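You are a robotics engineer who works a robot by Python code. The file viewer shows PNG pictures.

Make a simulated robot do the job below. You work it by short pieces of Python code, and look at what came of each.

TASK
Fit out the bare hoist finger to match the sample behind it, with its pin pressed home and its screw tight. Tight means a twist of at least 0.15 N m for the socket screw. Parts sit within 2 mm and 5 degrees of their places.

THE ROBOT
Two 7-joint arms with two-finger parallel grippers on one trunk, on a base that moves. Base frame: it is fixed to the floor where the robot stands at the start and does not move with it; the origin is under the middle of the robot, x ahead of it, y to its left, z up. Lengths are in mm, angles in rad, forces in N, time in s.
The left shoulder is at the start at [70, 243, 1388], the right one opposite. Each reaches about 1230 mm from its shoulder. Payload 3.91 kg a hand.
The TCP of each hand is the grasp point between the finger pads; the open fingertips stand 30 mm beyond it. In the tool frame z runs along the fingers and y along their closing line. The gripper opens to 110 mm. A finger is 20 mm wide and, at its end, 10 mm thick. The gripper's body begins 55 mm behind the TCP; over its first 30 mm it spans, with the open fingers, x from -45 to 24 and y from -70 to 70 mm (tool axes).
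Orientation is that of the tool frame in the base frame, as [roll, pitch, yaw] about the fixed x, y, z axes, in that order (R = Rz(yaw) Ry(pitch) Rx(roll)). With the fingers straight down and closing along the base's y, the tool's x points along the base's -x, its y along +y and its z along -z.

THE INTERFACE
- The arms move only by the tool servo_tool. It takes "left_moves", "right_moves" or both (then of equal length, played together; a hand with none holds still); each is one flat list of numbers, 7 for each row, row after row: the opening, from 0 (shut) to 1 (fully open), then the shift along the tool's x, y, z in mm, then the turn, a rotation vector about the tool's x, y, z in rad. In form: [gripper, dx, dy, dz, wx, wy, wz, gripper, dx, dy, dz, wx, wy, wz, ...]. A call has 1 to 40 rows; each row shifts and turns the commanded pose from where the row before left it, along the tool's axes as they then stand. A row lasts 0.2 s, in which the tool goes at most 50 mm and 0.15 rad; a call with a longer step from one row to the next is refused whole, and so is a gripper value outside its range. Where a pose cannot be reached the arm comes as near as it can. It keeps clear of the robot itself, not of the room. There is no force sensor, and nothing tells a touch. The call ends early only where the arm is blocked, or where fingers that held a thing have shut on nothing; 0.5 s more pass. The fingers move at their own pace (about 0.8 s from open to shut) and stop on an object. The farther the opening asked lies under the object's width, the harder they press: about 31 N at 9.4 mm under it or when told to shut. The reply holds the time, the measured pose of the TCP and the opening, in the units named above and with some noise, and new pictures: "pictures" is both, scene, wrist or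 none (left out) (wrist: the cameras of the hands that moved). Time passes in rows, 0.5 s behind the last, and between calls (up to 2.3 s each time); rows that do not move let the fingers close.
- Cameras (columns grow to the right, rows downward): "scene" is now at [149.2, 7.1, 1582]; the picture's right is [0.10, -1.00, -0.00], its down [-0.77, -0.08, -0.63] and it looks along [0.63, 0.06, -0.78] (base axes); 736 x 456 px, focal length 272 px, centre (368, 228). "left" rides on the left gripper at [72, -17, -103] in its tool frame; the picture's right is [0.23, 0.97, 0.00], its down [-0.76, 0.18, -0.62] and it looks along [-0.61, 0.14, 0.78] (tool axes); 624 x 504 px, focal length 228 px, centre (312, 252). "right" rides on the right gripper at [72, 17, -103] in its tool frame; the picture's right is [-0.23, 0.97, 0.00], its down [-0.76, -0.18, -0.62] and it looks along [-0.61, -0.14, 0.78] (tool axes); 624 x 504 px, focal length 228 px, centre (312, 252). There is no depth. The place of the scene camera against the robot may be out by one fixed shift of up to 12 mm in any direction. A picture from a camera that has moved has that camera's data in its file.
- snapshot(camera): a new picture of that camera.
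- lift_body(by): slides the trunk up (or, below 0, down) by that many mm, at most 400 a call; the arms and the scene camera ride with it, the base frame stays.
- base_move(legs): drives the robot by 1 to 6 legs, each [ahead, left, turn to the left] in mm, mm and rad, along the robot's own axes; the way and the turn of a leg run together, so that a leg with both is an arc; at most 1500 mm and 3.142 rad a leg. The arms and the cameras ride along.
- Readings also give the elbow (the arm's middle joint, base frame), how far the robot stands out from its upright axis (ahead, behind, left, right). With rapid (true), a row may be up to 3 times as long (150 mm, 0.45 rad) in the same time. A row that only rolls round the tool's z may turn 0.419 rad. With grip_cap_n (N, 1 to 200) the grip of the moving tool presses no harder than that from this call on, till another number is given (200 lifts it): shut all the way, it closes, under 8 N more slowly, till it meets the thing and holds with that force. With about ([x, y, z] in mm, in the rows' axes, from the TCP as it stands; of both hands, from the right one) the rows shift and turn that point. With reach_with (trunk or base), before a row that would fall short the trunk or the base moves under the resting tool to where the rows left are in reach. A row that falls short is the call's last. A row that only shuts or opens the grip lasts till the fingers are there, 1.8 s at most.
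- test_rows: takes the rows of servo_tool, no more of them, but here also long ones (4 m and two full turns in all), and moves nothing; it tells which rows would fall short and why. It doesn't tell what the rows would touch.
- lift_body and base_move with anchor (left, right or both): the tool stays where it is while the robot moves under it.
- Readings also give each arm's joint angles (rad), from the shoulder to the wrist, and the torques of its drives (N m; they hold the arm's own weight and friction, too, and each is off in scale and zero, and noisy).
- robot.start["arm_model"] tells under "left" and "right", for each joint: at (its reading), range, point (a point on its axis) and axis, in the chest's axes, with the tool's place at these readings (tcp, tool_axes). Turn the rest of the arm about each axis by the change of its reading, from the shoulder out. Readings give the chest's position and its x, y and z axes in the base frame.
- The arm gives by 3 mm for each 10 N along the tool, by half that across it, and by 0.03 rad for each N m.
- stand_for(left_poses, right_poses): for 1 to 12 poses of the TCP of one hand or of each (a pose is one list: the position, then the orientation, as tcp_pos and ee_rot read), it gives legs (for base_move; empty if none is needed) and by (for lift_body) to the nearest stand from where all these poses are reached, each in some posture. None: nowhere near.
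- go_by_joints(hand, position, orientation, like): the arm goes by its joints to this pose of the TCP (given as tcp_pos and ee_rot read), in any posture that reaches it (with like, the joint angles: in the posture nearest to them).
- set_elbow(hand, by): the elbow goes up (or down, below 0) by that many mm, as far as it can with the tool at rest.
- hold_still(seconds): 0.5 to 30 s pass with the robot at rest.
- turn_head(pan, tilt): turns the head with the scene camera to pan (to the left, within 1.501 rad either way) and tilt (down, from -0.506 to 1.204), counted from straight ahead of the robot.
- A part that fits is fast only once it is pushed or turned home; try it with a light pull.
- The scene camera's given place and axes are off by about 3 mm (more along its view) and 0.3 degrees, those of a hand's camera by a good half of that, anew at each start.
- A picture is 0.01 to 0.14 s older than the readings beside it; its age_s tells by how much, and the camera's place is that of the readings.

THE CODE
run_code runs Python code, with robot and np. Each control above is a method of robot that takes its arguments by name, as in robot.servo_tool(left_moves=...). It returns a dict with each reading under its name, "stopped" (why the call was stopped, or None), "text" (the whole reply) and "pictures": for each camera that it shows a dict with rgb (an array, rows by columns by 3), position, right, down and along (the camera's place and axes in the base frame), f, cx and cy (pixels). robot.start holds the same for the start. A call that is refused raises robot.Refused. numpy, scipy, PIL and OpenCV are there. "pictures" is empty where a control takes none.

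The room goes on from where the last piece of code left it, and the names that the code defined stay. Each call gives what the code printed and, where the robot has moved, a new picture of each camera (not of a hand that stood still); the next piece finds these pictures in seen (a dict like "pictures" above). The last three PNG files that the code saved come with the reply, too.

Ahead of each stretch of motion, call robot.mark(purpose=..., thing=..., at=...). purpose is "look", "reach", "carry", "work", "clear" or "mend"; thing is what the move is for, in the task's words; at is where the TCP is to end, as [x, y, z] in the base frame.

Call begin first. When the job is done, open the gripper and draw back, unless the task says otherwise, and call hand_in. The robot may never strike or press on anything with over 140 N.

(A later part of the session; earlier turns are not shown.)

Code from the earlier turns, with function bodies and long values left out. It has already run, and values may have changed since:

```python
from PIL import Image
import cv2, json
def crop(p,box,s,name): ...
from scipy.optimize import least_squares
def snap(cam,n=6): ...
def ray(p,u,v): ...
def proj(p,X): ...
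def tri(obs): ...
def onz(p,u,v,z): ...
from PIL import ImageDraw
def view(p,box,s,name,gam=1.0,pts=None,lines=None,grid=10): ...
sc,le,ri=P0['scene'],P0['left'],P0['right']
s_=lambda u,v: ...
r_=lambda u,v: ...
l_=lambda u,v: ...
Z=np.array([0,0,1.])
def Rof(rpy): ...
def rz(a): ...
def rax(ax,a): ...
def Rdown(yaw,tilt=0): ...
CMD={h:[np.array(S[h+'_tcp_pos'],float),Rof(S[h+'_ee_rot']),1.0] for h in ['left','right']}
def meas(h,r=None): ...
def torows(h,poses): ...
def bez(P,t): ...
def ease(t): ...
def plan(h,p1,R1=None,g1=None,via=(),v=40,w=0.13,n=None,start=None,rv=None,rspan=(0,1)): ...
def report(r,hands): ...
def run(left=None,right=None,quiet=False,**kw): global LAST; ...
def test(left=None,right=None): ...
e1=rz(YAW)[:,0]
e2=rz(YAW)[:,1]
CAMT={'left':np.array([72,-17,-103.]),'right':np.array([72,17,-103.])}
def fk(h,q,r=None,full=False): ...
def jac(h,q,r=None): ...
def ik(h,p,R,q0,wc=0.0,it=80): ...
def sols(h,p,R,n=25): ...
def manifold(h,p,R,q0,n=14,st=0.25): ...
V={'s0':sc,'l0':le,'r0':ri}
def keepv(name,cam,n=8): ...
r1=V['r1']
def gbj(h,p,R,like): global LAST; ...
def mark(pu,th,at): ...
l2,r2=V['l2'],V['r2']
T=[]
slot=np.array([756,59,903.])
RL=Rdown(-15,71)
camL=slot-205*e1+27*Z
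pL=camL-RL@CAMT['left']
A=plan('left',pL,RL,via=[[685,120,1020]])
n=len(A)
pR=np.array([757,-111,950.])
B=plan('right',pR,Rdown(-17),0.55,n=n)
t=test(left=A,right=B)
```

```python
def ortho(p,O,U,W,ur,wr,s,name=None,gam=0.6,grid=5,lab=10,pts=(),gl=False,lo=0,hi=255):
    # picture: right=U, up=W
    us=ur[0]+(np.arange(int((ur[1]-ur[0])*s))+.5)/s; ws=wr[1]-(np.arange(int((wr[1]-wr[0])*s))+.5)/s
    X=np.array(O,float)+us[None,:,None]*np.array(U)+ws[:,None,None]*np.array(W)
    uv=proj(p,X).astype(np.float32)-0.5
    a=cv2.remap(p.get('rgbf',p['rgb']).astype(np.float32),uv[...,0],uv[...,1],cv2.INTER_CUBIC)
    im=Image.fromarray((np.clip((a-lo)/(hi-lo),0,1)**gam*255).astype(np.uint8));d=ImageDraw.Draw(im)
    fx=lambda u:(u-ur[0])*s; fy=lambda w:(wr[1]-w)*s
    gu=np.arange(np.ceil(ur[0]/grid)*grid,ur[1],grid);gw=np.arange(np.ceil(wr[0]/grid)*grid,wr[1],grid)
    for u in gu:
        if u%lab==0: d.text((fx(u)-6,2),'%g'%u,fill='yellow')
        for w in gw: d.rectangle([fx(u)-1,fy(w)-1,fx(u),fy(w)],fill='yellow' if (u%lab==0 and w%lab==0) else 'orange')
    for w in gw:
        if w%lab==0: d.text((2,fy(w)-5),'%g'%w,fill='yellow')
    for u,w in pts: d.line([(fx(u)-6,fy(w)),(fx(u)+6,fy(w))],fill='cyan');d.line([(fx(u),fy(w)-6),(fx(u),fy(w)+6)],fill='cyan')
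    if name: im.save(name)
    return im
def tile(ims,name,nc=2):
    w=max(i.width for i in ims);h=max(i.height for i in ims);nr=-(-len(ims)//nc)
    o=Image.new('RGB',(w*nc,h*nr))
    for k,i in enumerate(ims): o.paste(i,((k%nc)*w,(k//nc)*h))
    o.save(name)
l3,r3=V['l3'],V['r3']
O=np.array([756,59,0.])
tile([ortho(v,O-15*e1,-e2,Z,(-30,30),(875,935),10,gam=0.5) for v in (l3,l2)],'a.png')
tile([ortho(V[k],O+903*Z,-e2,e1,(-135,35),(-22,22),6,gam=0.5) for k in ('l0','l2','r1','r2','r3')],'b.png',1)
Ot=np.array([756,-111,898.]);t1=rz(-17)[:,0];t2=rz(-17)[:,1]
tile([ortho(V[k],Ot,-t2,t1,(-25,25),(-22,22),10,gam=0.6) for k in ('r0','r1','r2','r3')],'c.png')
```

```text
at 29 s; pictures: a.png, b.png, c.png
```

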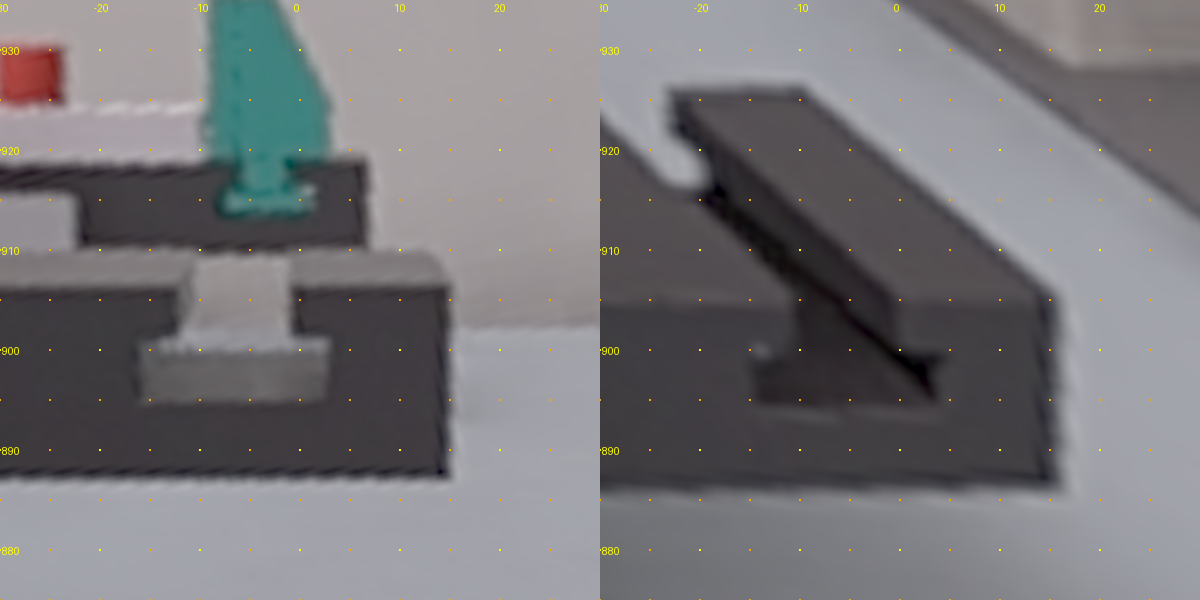

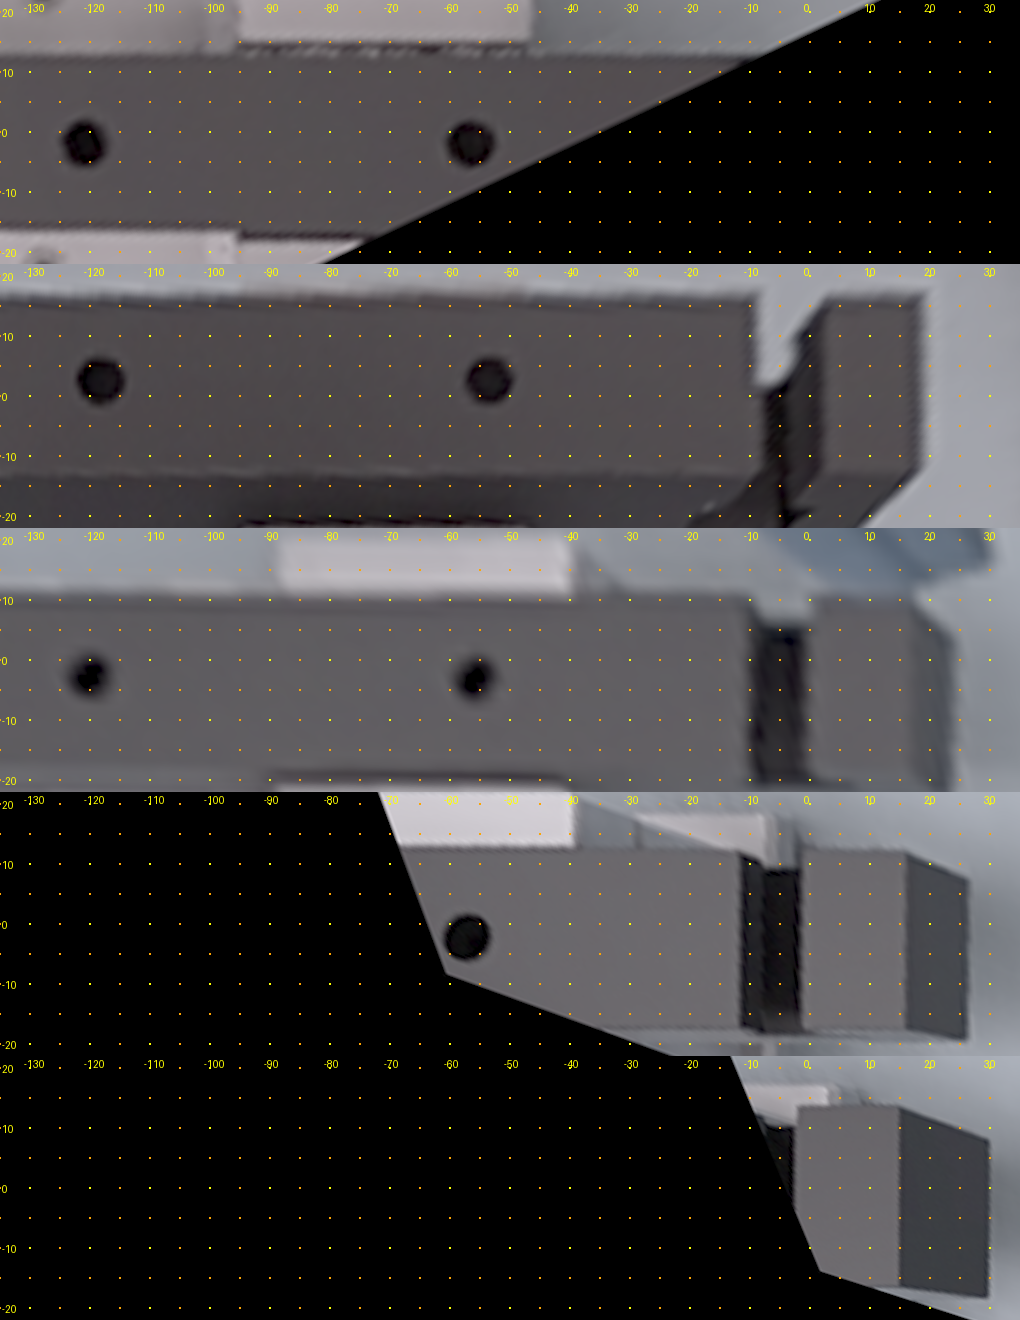

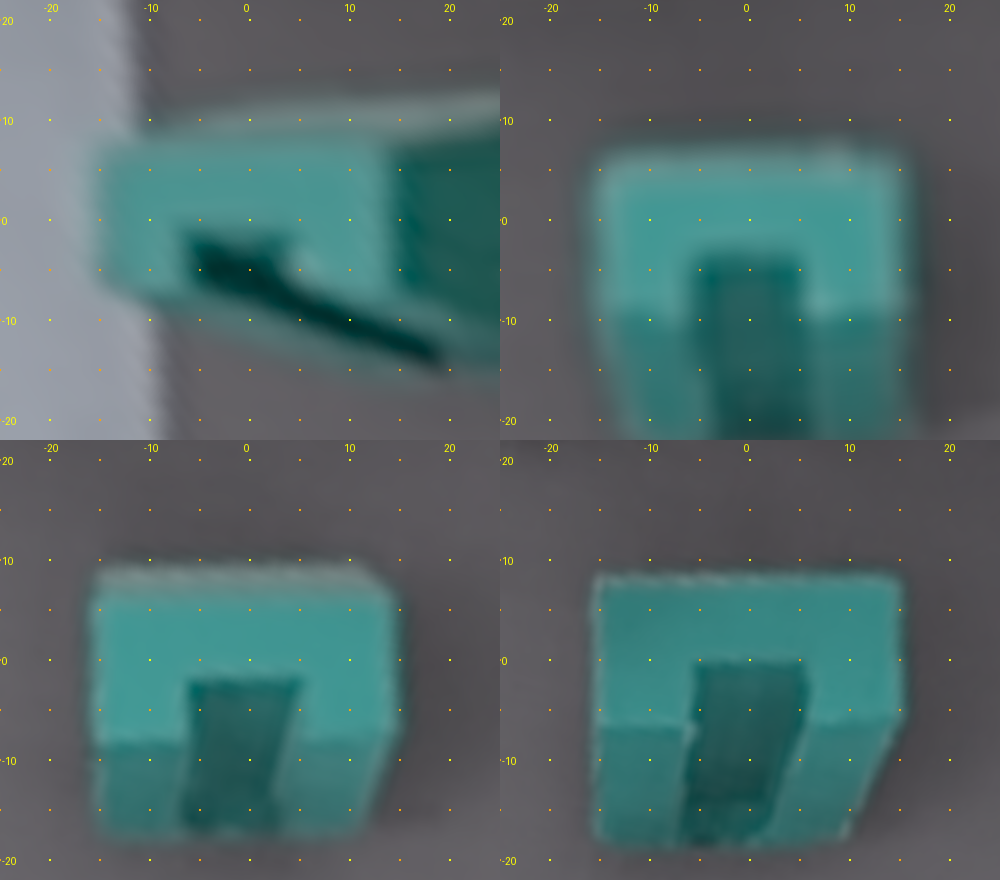

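```python
from scipy.ndimage import map_coordinates, gaussian_filter
for k,p in V.items():
    if p['cam']!='scene': print(k,p['R'].T@(p['position']-p['tcp']),(p['R'].T@p['along']*100))
PAR={};PRI={}
def par(n,v,s): PAR[n]=float(v);PRI[n]=(float(v),s)
for c in ('left','right'):
    for i in range(3): par(f'{c}t{i}',0,1.8);par(f'{c}r{i}',0,0.2)
def addview(k,st=0.3,sr=0.06):
    for i in range(3): par(f'{k}t{i}',0,st);par(f'{k}r{i}',0,sr)
def cam(k,P=None):
    P=P or PAR;p=V[k] if isinstance(k,str) else k;c=p['cam'];R=p['R'];k=k if isinstance(k,str) else '?'
    g=lambda n:np.array([P.get(f'{n}{i}',0.) for i in range(3)])
    dR=cv2.Rodrigues(np.radians(R@g(c+'r')+g(k+'r')))[0]
    q=dict(p);q['position']=p['position']+R@g(c+'t')+g(k+'t')
    for a in ('right','down','along'): q[a]=dR@p[a]
    return q
for n,v in dict(Fx=755,Fy=65,Fa=-12.2,Fz=904,Fw=30,Fh=19,Fend=-22,Fn=10.6,Fb1=51,Fb2=115,Fd1=8,Fd2=8,
   Px=674,Py=-158,Pa=-12.2,Pz=875,Pw=30,Pl0=-59,Pl1=70,Pt=77,Ptw=10,Ph=32,Pd1=8.5,Pd2=8.5,
   Mx=570,My=-123,Ma=-12.2,Mz=852,Mw=200,Ml=280,
   Bx=817,By=-177,Bz=877,Bw=34,Bl=186,
   Tx=756,Ty=-111,Ta=-16,Tz=899,Tw=30,Tt=15,Tg=11,Tgd=6.3).items(): par(n,v,30)
def frame(x,y,a,z):
    R=rz(a);o=np.array([x,y,z]);return lambda u,v,w=0:o+R@np.array([u,v,w])
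def seg(a,b): return ('s',a,b)
def circ(c,r,U=np.array([1.,0,0]),W=np.array([0,1.,0])): return ('c',c,r*U,r*W)
def ev(c,t):
    t=np.asarray(t)[:,None]
    return c[1]+(c[2]-c[1])*t if c[0]=='s' else c[1]+c[2]*np.cos(2*np.pi*t)+c[3]*np.sin(2*np.pi*t)
def rect(M,n,f,a0,a1,b0,b1,m=0):
    M[n+'f']=seg(f(a0,b0+m),f(a0,b1-m));M[n+'b']=seg(f(a1,b0+m),f(a1,b1-m));M[n+'r']=seg(f(a0+m,b0),f(a1-m,b0));M[n+'l']=seg(f(a0+m,b1),f(a1-m,b1))
def platem(M,f,P,n='P'):
    w=P['Pw']/2;rect(M,n,f,-w,w,P['Pl0'],P['Pl1'],3);del M[n+'l'];tw=P['Ptw']/2
    M[n+'l1']=seg(f(-w+2,P['Pl1']),f(-tw-1,P['Pl1']));M[n+'l2']=seg(f(w-2,P['Pl1']),f(tw+1,P['Pl1']))
    M[n+'t']=seg(f(-tw+1,P['Pt']),f(tw-1,P['Pt']));M[n+'t1']=seg(f(-tw,P['Pl1']+1),f(-tw,P['Pt']-1));M[n+'t2']=seg(f(tw,P['Pl1']+1),f(tw,P['Pt']-1))
    U=f(1,0)-f(0,0);W=f(0,1)-f(0,0)
    M[n+'h1']=circ(f(0,P['Ph']),P['Pd1']/2,U,W);M[n+'h2']=circ(f(0,-P['Ph']),P['Pd2']/2,U,W)
EXTRA=[]
def model(P):
    M={};f=frame(P['Fx'],P['Fy'],P['Fa'],P['Fz']);w=P['Fw']/2;n=P['Fn']/2;e=P['Fend'];h=P['Fh']
    M['Ff']=seg(f(-w,n),f(-w,240));M['Fb']=seg(f(w,n),f(w,240));M['Fe']=seg(f(-w,e),f(w,e))
    M['Fb1']=seg(f(w,n),f(w,32));M['Fb2']=seg(f(w,100),f(w,180))
    M['Ff0']=seg(f(-w,e),f(-w,-n));M['Fb0']=seg(f(w,e),f(w,-n))
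    M['Fs0']=seg(f(-w,-n),f(w,-n));M['Fs1']=seg(f(-w,n),f(w,n))
    M['Fu']=seg(f(-w,e,-h),f(-w,22,-h));M['Feu']=seg(f(-w,e,-h),f(w,e,-h));M['Fev']=seg(f(-w,e),f(-w,e,-h));M['Fevb']=seg(f(w,e),f(w,e,-h))
    M['Fh1']=circ(f(0,P['Fb1']),P['Fd1']/2);M['Fh2']=circ(f(0,P['Fb2']),P['Fd2']/2)
    platem(M,frame(P['Px'],P['Py'],P['Pa'],P['Pz']),P)
    rect(M,'M',frame(P['Mx'],P['My'],P['Ma'],P['Mz']),0,P['Ml'],-P['Mw']/2,P['Mw']/2,2)
    rect(M,'B',frame(P['Bx'],P['By'],P['Ma'],P['Bz']),-P['Bw']/2,P['Bw']/2,-P['Bl']/2,P['Bl']/2,3)
    f=frame(P['Tx'],P['Ty'],P['Ta'],P['Tz']);t=P['Tt']/2;w=P['Tw']/2;g=P['Tg']/2
    rect(M,'T',f,-t,t,-w,w,1);del M['Tf'];M['Tf1']=seg(f(-t,-w),f(-t,-g));M['Tf2']=seg(f(-t,w),f(-t,g));M['Tg']=seg(f(-t+P['Tgd'],-g),f(-t+P['Tgd'],g))
    for fn in EXTRA: fn(M,P)
    return M
def free(p,uv):
    u=uv[:,0] if p['cam']=='right' else 624-uv[:,0]
    return (uv[:,0]>3)&(uv[:,0]<621)&(uv[:,1]>3)&(uv[:,1]<300-(u-135)*0.15)
def edgepts(p,c,win,thr=4,maxn=24):
    t=np.linspace(0,1,30);L=np.linalg.norm(np.diff(proj(p,ev(c,t)),axis=0),axis=1).sum()
    n=int(np.clip(L/1.5,3,maxn));m=min(1.3/max(L,1),0.3) if c[0]=='s' else 0
    t=np.linspace(m,1-m,n,endpoint=c[0]=='s');uv=proj(p,ev(c,t));d=proj(p,ev(c,t+1e-3))-uv;d/=np.linalg.norm(d,axis=1)[:,None];N=d[:,::-1]*[1,-1]
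    ok=free(p,uv);s=np.arange(-win-.5,win+.51,0.1);Q=uv[:,None]+s[None,:,None]*N[:,None]-0.5
    Q=Q.astype(np.float32);I=cv2.remap(p['sm'],Q[...,0],Q[...,1],cv2.INTER_CUBIC)
    G=np.linalg.norm(I[:,10:]-I[:,:-10],axis=2);s=s[5:-5];j=G.argmax(1)
    ok&=(j>0)&(j<len(s)-1)&(G.max(1)>thr)
    Wt=np.clip(G-0.7*G.max(1)[:,None],0,None)*(np.abs(s[None]-s[j][:,None])<1.0);off=(Wt*s).sum(1)/(Wt.sum(1)+1e-9)
    return t[ok],(uv+N*off[:,None])[ok],N[ok]
def prep(p):
    if 'sm' not in p: p['sm']=cv2.GaussianBlur(p['rgbf'].astype(np.float32),(0,0),0.6)
PL='Pf Pb Pr Pl1 Pl2 Pt Pt1 Pt2 Ph1 Ph2 '
VIS={'l0':'Fh1 Fh2 Fb1 Fb2 Ml','l1':'Fh1 Fh2 Fb1 Fb2 Ml','l2':'Ff Fb Fe Fb0 Fu Fev Fh1 Fh2 Ml Bl Pb','l3':'Ff Ff0 Fu Fev',
 'r0':PL+'Mf Ml Mr Bf Bl Fe Feu Fevb Tr Tg','r1':PL+'Mf Ml Mr Bf Bb Bl Fh1 Fh2 Fb1 Fb2 Feu Tl Tr Tg Tf1 Tf2',
 'r2':PL+'Ml Mr Bf Bb Bl Fh1 Fe Feu Fevb Fb0 Fs0 Fs1 Tl Tr Tg Tf1 Tf2','r3':PL+'Ml Mr Bf Fe Feu Fevb Fev Fb0 Fs0 Tl Tr Tb Tg Tf1 Tf2'}
for k in VIS: addview(k)
def fit(wins,names=None,views=None,sig=0.4,verbose=True):
    names=names or list(PAR);views=views or list(VIS)
    for win in wins:
        M=model(PAR);obs=[]
        for k in views:
            prep(V[k]);p=cam(k)
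            for n in VIS[k].split():
                t,uv,N=edgepts(p,M[n],win)
                if len(t): obs.append((k,n,t,uv,N))
        def res(x,split=False):
            P={**PAR,**dict(zip(names,x))};M=model(P);C={k:cam(k,P) for k in views}
            r=[((proj(C[k],ev(M[n],t))-uv)*N).sum(1)/sig for k,n,t,uv,N in obs]
            if split: return r
            r=np.concatenate(r);r=np.sign(r)*np.sqrt(np.log1p((r/(win*.6))**2))*(win*.6)
            return np.r_[r,[(P[n]-PRI[n][0])/PRI[n][1] for n in names]]
        s=least_squares(res,[PAR[n] for n in names],max_nfev=6,x_scale='jac');PAR.update(zip(names,s.x))
    sd=dict(zip(names,np.sqrt(np.diag(np.linalg.inv(s.jac.T@s.jac)))))
    if verbose:
        rr=res(s.x,True)
        for k in views: print(k,' '.join(f'{o[1]}:{np.median(r)*sig:.2f}' for o,r in zip(obs,rr) if o[0]==k),'| rms %.2f'%(np.sqrt(np.mean(np.concatenate([r for o,r in zip(obs,rr) if o[0]==k])**2))*sig))
        print(' '.join(f'{n}={PAR[n]:.2f}({sd[n]:.2f})' for n in names))
def over(k,box,s,name,gam=0.6,names=None):
    M=model(PAR);view(cam(k),box,s,name,gam,lines=[ev(M[n],np.linspace(0,1,24 if M[n][0]=='c' else 2)) for n in (names or VIS[k]).split()],grid=20)
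over('r2',(60,0,624,280),2.4,'a.png');over('l2',(30,0,624,220),2.3,'b.png');over('r1',(200,40,600,240),3.3,'c.png')
```

```text
l0 [  72.11  -15.69 -105.11] [-60.61  14.17  78.27]
r0 [  73.13   16.55 -103.18] [-60.65 -14.07  78.25]
l1 [  72.82  -15.69 -104.8 ] [-60.72  13.95  78.22]
r1 [  72.63   18.46 -103.24] [-60.45 -14.19  78.39]
l2 [  72.35  -18.06 -102.48] [-60.71  14.2   78.17]
r2 [  72.46   18.2  -104.21] [-60.64 -14.13  78.25]
l3 [  71.34  -15.81 -103.72] [-60.81  14.46  78.06]
r3 [  71.24   17.5  -104.05] [-60.79 -13.89  78.18]
at 29 s; pictures: a.png, b.png, c.png
```

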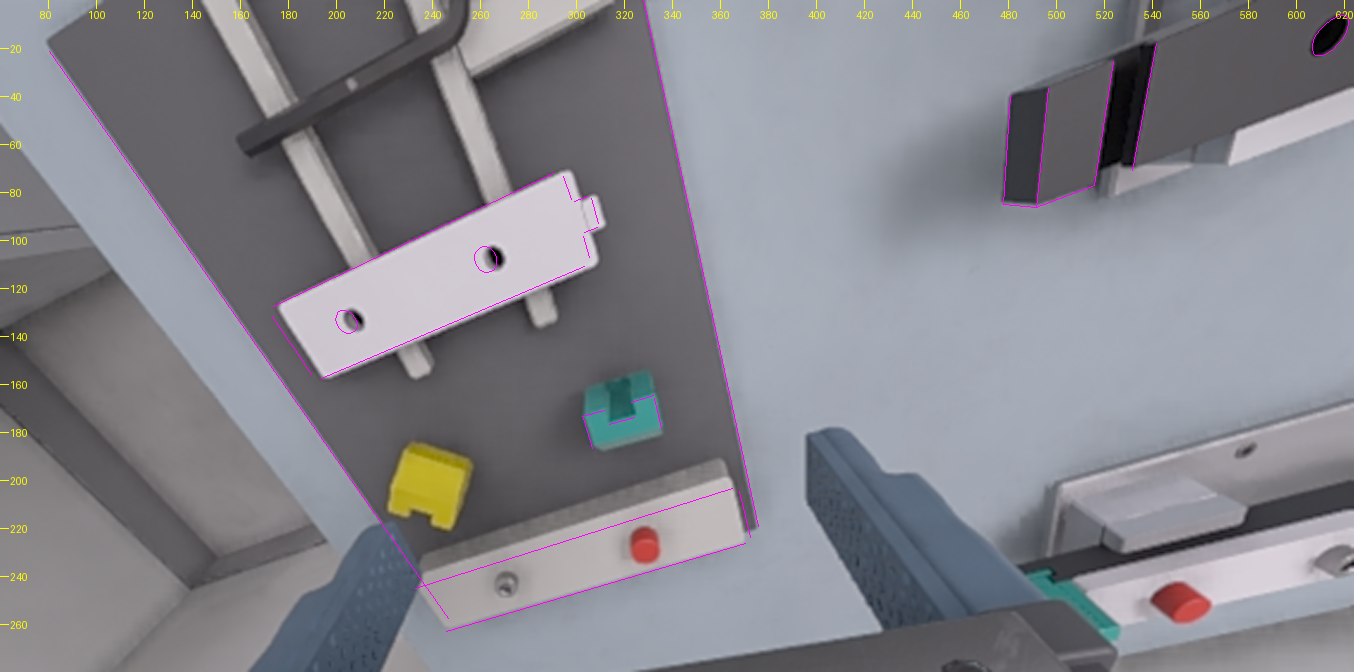

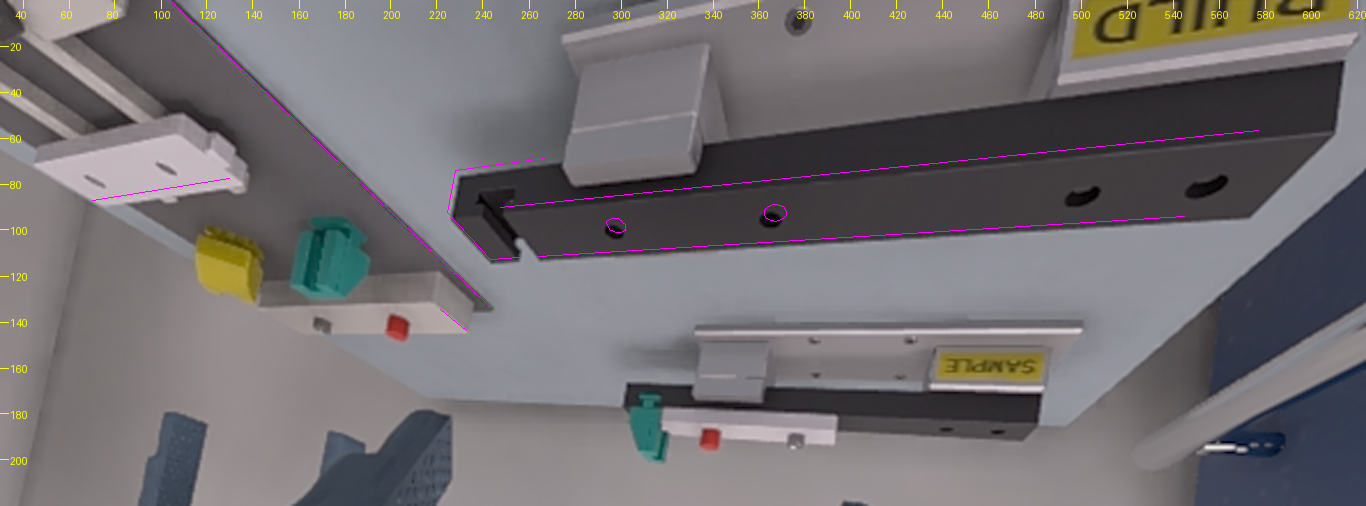

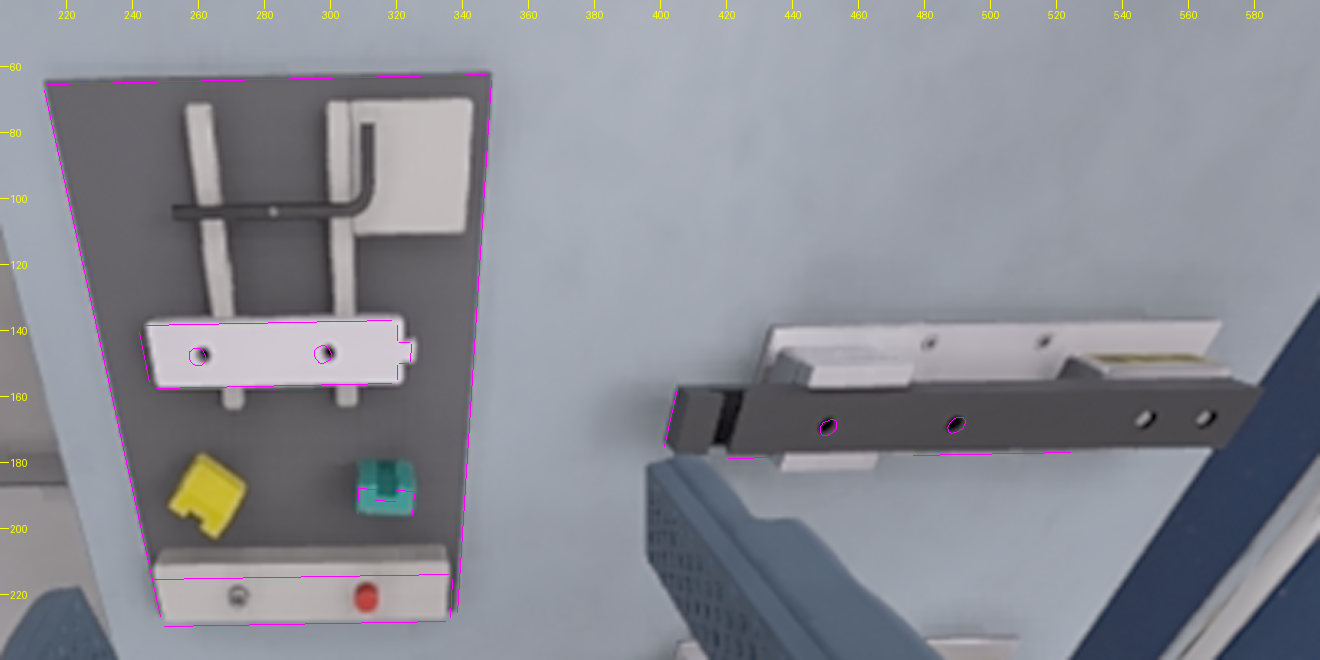

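```python
import time
PAR.update(Py=-155.5,Pw=32,Bx=812.5,By=-176,Bw=43,Pl1=70.5,Pt=77.5,Fx=754)
for k in VIS: addview(k,0.8,0.1)
PAR['leftt0']=1.5
VIS['r2']=VIS['r2'].replace(' Mr','');VIS['r3']=VIS['r3'].replace(' Mr','')
t0=time.time();fit([3,2.5,1.5,1.2]);print(time.time()-t0)
for k in VIS:
    p=cam(k);print(k,p['R'].T@(p['position']-p['tcp']),(p['R'].T@p['along']*100), (p['cmd'][1].T@(p['position']-p['cmd'][0]),p['cmd'][1].T@p['along']*100) if 'cmd' in p else '')
over('r2',(60,0,624,280),2.4,'a.png');over('l2',(30,0,624,220),2.3,'b.png');over('r3',(60,0,624,280),2.4,'c.png')
```

```text
l0 Fh1:0.01 Fh2:0.01 Fb1:0.05 Fb2:0.03 Ml:0.14 | rms 0.12
l1 Fh1:-0.01 Fh2:0.02 Fb1:-0.01 Fb2:-0.00 Ml:0.05 | rms 0.16
l2 Ff:-0.31 Fb:0.02 Fe:0.03 Fb0:-0.32 Fu:0.13 Fev:0.10 Fh1:-0.03 Fh2:0.25 Ml:-0.04 Bl:0.07 Pb:-0.03 | rms 0.22
l3 Ff:-0.05 Ff0:0.06 Fu:0.02 | rms 0.12
r0 Pf:-0.24 Pb:0.30 Pr:-0.04 Pl1:-0.08 Pl2:0.19 Pt:0.17 Pt1:0.16 Pt2:0.05 Ph1:-0.34 Ph2:-0.36 Mf:-0.04 Ml:-0.11 Mr:0.01 Bf:0.01 Bl:0.17 Fe:0.14 Feu:-0.08 Fevb:0.03 Tr:0.04 Tg:-0.53 | rms 0.24
r1 Pf:-0.55 Pb:0.17 Pr:0.05 Pl1:-0.06 Pl2:0.11 Pt:-0.26 Pt1:-0.12 Pt2:0.08 Ph1:-0.51 Ph2:-0.45 Mf:0.07 Ml:0.11 Mr:-0.04 Bf:-0.04 Bb:-0.02 Bl:-0.06 Fh1:-0.29 Fh2:-0.22 Fb1:0.03 Fb2:-0.03 Feu:-0.18 Tl:0.12 Tr:0.11 Tg:0.03 Tf1:-0.12 Tf2:0.01 | rms 0.26
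r2 Pf:-0.02 Pb:0.08 Pr:0.03 Pl1:-0.00 Pl2:-0.08 Pt:-0.07 Pt1:-0.36 Pt2:-0.22 Ph1:-0.14 Ph2:-0.09 Ml:0.05 Bf:0.00 Bb:0.02 Bl:-0.02 Fh1:-0.01 Fe:0.02 Feu:-0.00 Fevb:0.40 Fb0:0.06 Fs0:-0.00 Fs1:-0.01 Tl:0.19 Tr:-0.13 Tg:-0.10 Tf1:-0.01 Tf2:0.09 | rms 0.16
r3 Pf:0.10 Pb:-0.09 Pr:-0.01 Pl1:-0.24 Pl2:-0.26 Pt:0.04 Pt1:-0.10 Pt2:-0.21 Ph1:0.14 Ph2:0.13 Ml:-0.06 Bf:0.05 Fe:-0.02 Feu:0.13 Fevb:0.13 Fev:0.00 Fb0:0.31 Fs0:-0.05 Tl:-0.09 Tr:0.09 Tb:0.02 Tg:0.06 Tf1:0.30 Tf2:0.06 | rms 0.21
leftt0=-0.80(1.01) leftr0=0.05(0.12) leftt1=-1.24(1.21) leftr1=0.15(0.11) leftt2=-2.16(1.11) leftr2=0.06(0.08) rightt0=-0.44(1.00) rightr0=0.09(0.07) rightt1=0.10(1.21) rightr1=-0.21(0.10) rightt2=-0.70(1.03) rightr2=-0.07(0.10) Fx=755.40(0.89) Fy=63.54(1.10) Fa=-12.22(0.10) Fz=906.57(0.94) Fw=29.72(0.08) Fh=19.62(0.07) Fend=-22.09(0.08) Fn=10.36(0.08) Fb1=49.87(0.16) Fb2=113.92(0.31) Fd1=7.92(0.09) Fd2=7.68(0.15) Px=676.96(0.96) Py=-155.95(1.14) Pa=-12.30(0.10) Pz=876.19(0.96) Pw=30.68(0.08) Pl0=-58.34(0.15) Pl1=70.00(0.16) Pt=75.96(0.18) Ptw=9.91(0.15) Ph=32.01(0.09) Pd1=8.04(0.10) Pd2=8.41(0.11) Mx=571.60(1.02) My=-123.55(1.15) Ma=-12.32(0.10) Mz=852.27(0.97) Mw=200.20(0.41) Ml=280.08(30.00) Bx=815.04(3.02) By=-178.80(13.14) Bz=877.04(0.98) Bw=40.44(0.19) Bl=184.80(26.84) Tx=756.93(0.92) Ty=-110.82(1.12) Ta=-16.14(0.33) Tz=900.44(1.01) Tw=30.33(0.14) Tt=14.90(0.12) Tg=11.03(30.00) Tgd=6.14(0.14) l0t0=0.01(0.66) l0r0=-0.03(0.08) l0t1=-0.85(0.61) l0r1=-0.00(0.09) l0t2=-0.58(0.68) l0r2=0.08(0.07) l1t0=0.24(0.66) l1r0=0.04(0.08) l1t1=0.24(0.61) l1r1=-0.03(0.09) l1t2=-0.04(0.68) l1r2=0.04(0.07) l2t0=-0.06(0.67) l2r0=-0.00(0.07) l2t1=0.55(0.59) l2r1=0.03(0.08) l2t2=1.10(0.57) l2r2=-0.05(0.07) l3t0=-0.24(0.71) l3r0=0.13(0.07) l3t1=0.05(0.80) l3r1=0.01(0.10) l3t2=-0.63(0.62) l3r2=-0.01(0.10) r0t0=-0.39(0.66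) r0r0=0.03(0.07) r0t1=0.19(0.67) r0r1=0.01(0.08) r0t2=-0.41(0.63) r0r2=0.00(0.06) r1t0=0.47(0.60) r1r0=-0.07(0.07) r1t1=-0.09(0.59) r1r1=-0.07(0.08) r1t2=0.50(0.50) r1r2=0.05(0.06) r2t0=0.20(0.51) r2r0=-0.01(0.06) r2t1=-0.14(0.50) r2r1=-0.04(0.08) r2t2=0.41(0.45) r2r2=0.00(0.05) r3t0=-0.22(0.51) r3r0=0.03(0.06) r3t1=0.04(0.48) r3r1=0.03(0.08) r3t2=-0.35(0.49) r3r2=-0.04(0.05)
6.805065870285034
l0 [  71.3   -17.79 -106.69] [-60.39  14.07  78.45] 
l1 [  71.78  -16.69 -106.92] [-60.55  13.91  78.35] (array([  71.78,  -16.69, -106.92]), array([-60.55,  13.91,  78.35]))
l2 [  70.96  -18.93 -105.66] [-60.49  13.97  78.38] (array([  70.14,  -17.67, -105.38]), array([-60.58,  14.  ,  78.31]))
l3 [  71.21  -17.07 -105.9 ] [-60.58  14.23  78.28] (array([  71.81,  -17.42, -105.91]), array([-60.56,  13.77,  78.39]))
r0 [  73.09   16.84 -103.47] [-60.94 -14.07  78.03] 
r1 [  71.73   18.47 -104.44] [-60.86 -14.28  78.05] (array([  71.73,   18.47, -104.44]), array([-60.86, -14.28,  78.05]))
r2 [  71.79   18.24 -105.31] [-61.   -14.16  77.97] (array([  71.93,   18.61, -104.7 ]), array([-60.81, -14.08,  78.13]))
r3 [  71.03   17.57 -104.39] [-61.03 -13.94  77.98] (array([  71.78,   16.33, -104.24]), array([-60.86, -13.94,  78.11]))
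at 29 s; pictures: a.png, b.png, c.png
```

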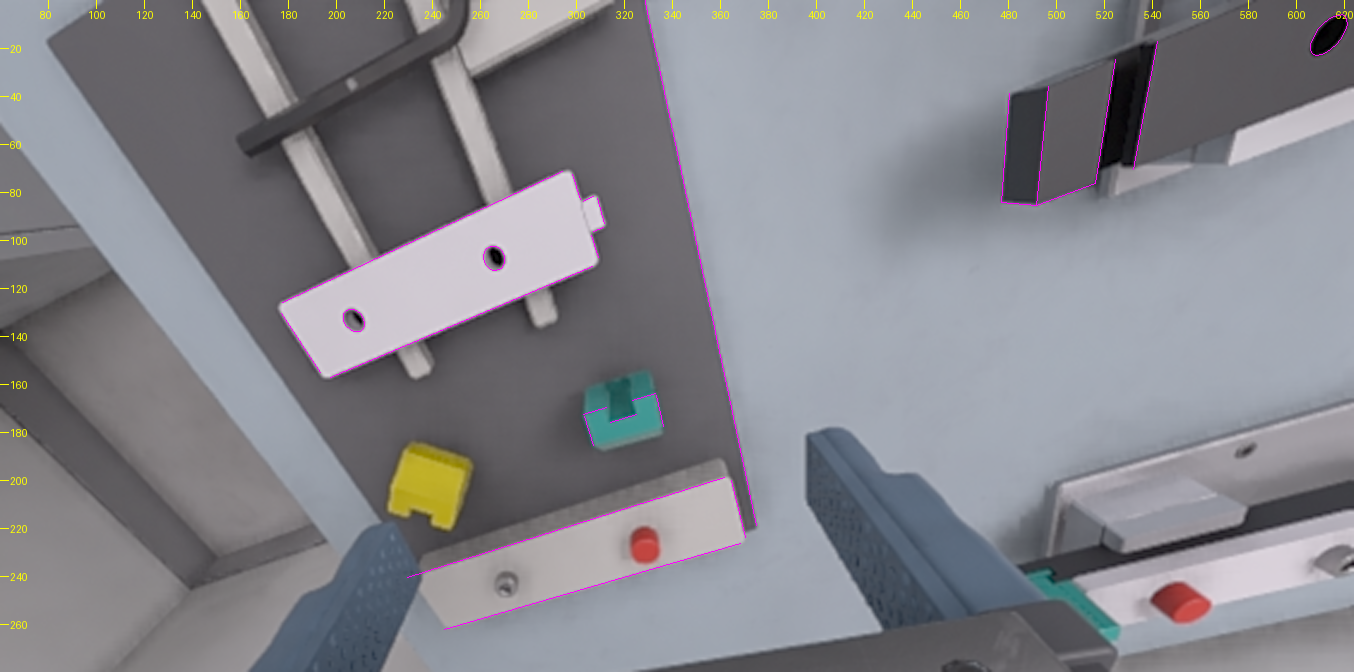

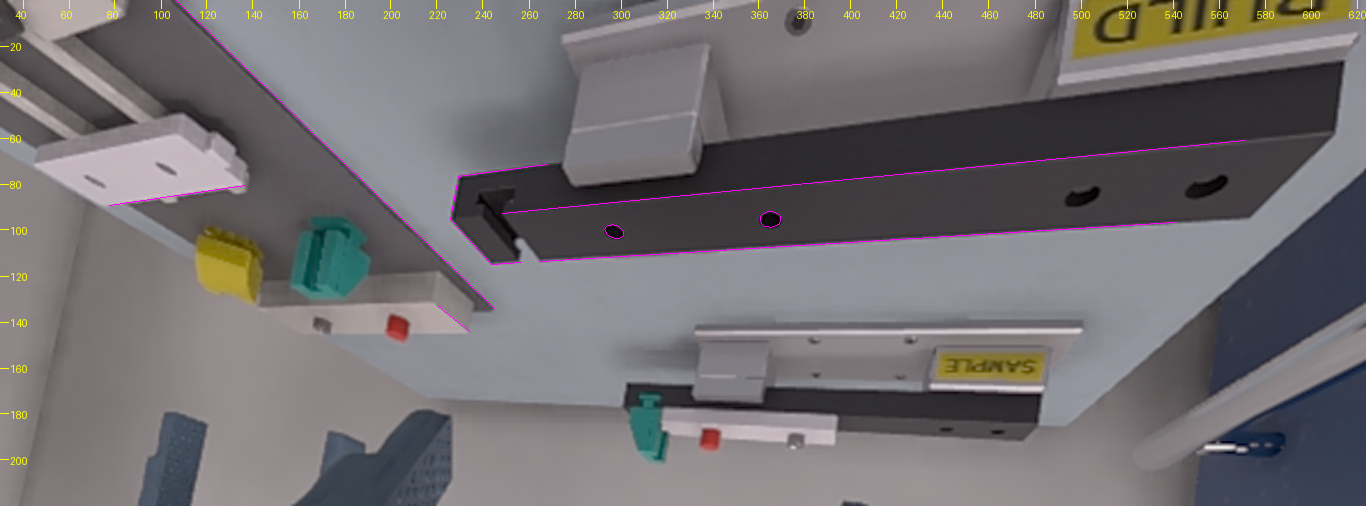

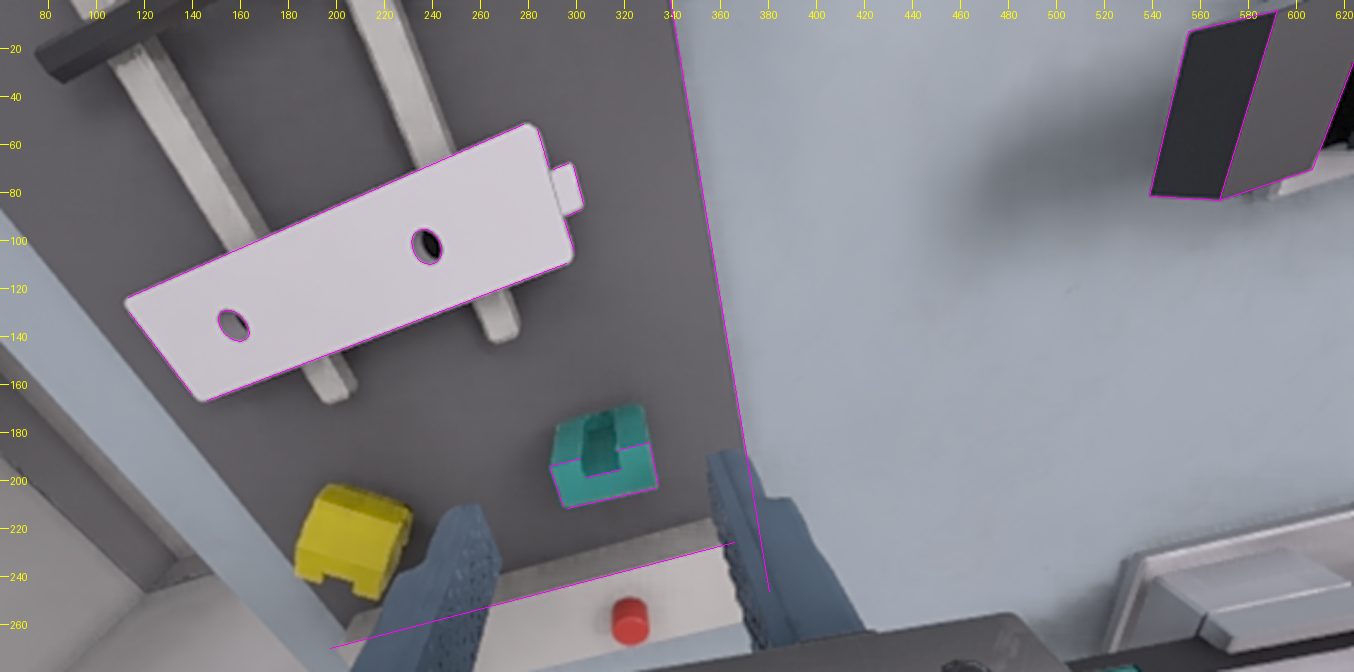

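```python
ft=frame(PAR['Tx'],PAR['Ty'],PAR['Ta'],PAR['Tz']);pg=ft(3,0,1.0);print(pg)
mark('reach','green tip',pg)
B=plan('right',pg,Rdown(-16.2),0.42,v=16)
r=run(right=B)
keepv('r4','right');keepv('l4','left')
r=run(right=[[pg,Rdown(-16.2),0.0]])
keepv('r5','right');keepv('l5','left')
def side(ks,box,s,name,gam=0.6,nc=2):
    ims=[]
    for k in ks: view(V[k],box,s,'t.png',gam,grid=20);ims.append(Image.open('t.png').copy())
    import os;os.remove('t.png');tile(ims,name,nc)
side(['r4','r5'],(240,160,390,290),4.5,'a.png');side(['l4','l5'],(70,10,200,140),5,'b.png')
```

```text
[ 759.81 -111.65  901.44]
right pos [ 760.3 -112.3  900.9] err [ 0.49 -0.65 -0.54] roterr deg [-0.03  0.01  0.24] open 46.3
   q [1.025, 1.056, -1.407, 1.754, 1.239, -1.307, 1.0] tau [48.46, 10.93, 12.06, 8.41, -0.43, -0.77, 0.62] elbow [367.1, -397.8, 1242.1]
t 29.7 stopped None
right pos [ 760.4 -112.   901.1] err [ 0.59 -0.35 -0.34] roterr deg [0.12 0.08 0.24] open 29.7
   q [1.025, 1.054, -1.405, 1.754, 1.243, -1.309, 0.998] tau [49.07, 11.68, 10.54, 8.39, -0.12, -0.77, 0.61] elbow [367.1, -397.8, 1242.1]
t 30.6 stopped None
at 31 s; pictures: scene, right, a.png, b.png
```

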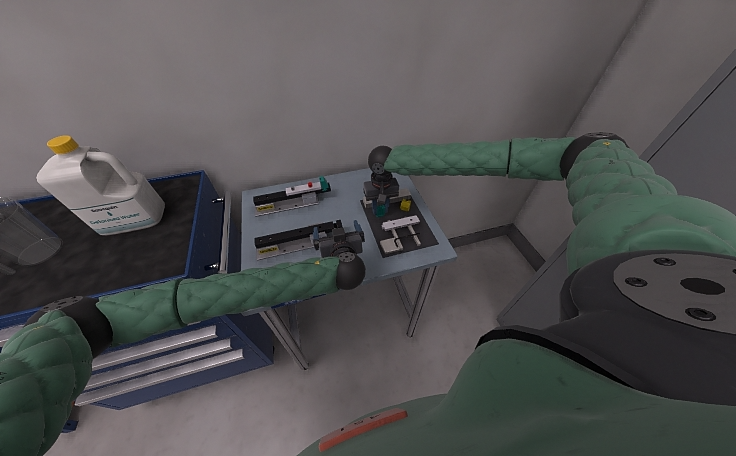

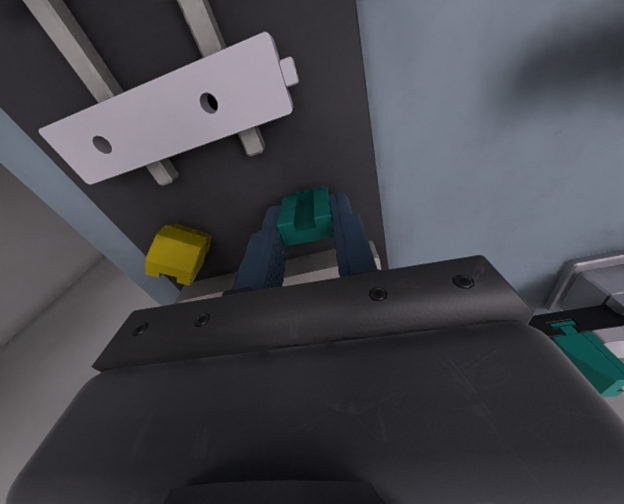

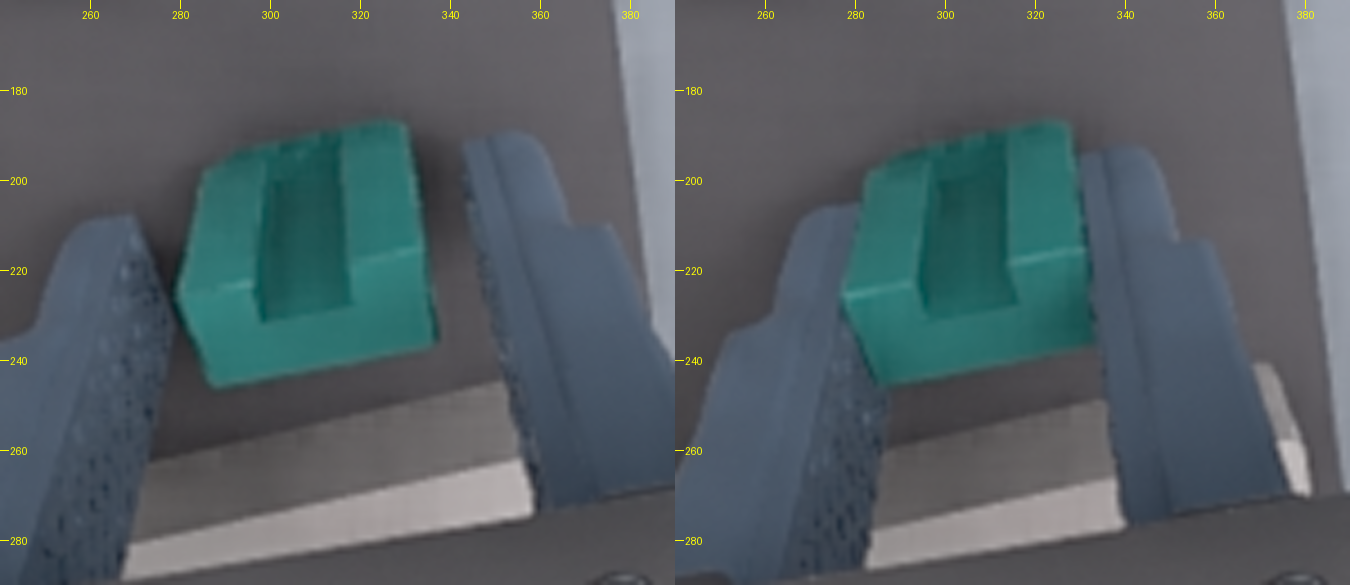

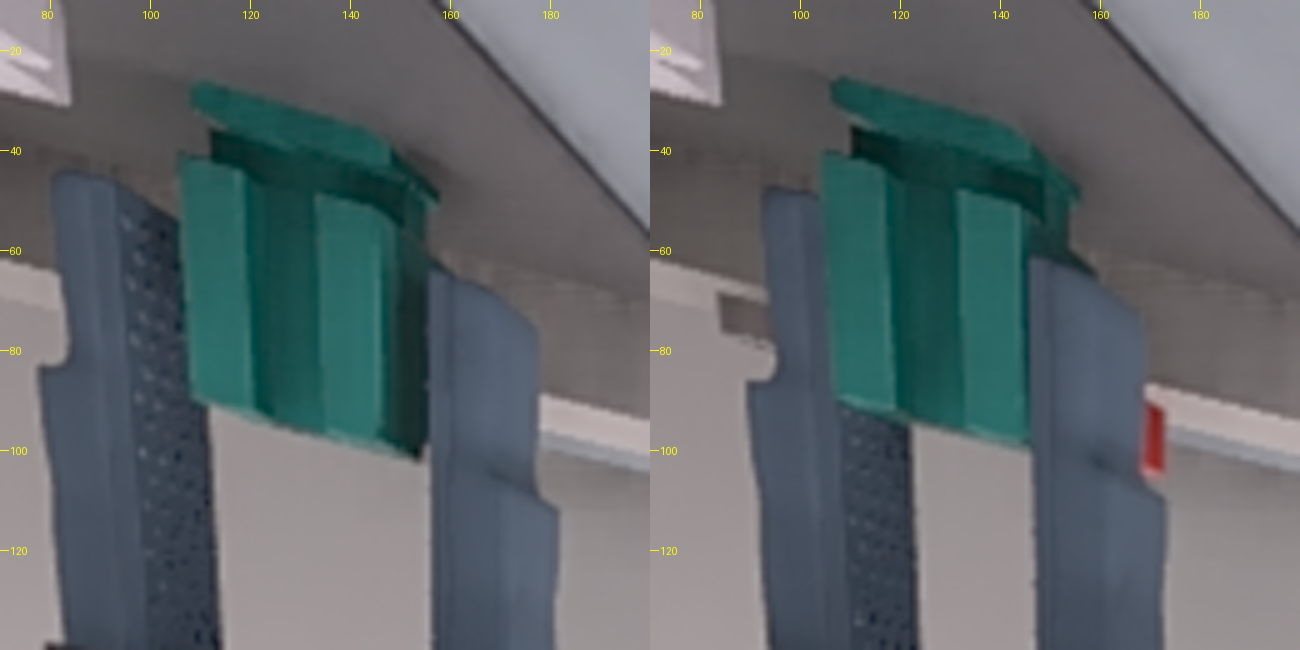

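```python
YAW=-12.25;e1=rz(YAW)[:,0];e2=rz(YAW)[:,1];O=np.array([755.4,63.5,0.])
def W(a,b,z): return O+a*e1+b*e2+z*Z
def AB(X): d=np.array(X)-O;return np.array([d@e1,d@e2,d[2]])
RI=Rdown(YAW-90)
p0=CMD['right'][0];p1=W(37,-38,944.4)
B=plan('right',p1,RI,via=[p0+[0,0,55],p0+[0,20,55]],v=25,w=0.145,rspan=(0.12,1))
t=test(right=B);print(len(B))
if 'short' not in t['text']:
    mark('carry','green tip',W(0,1,944.4))
    r=run(right=B);keepv('r6','right');keepv('l6','left');print(AB(meas('right')[0]))
    ortho(cam(V['l6']),W(22,0,0),-e2,Z,(-20,70),(880,960),12,'a.png',gam=0.6)
```

```text
every row is in reach
15
right pos [783.4  17.6 944.9] err [-0.09 -0.91  0.5 ] roterr deg [-0.13 -0.06 -0.06] open 29.7
   q [0.997, 0.874, -1.276, 1.789, 1.175, -1.492, 2.662] tau [55.05, 8.25, 10.9, 10.47, -0.3, -0.7, 0.6] elbow [427.8, -337.1, 1193.3]
t 34.0 stopped None
[ 37.1  -38.91 944.9 ]
at 34 s; pictures: scene, right, a.png
```

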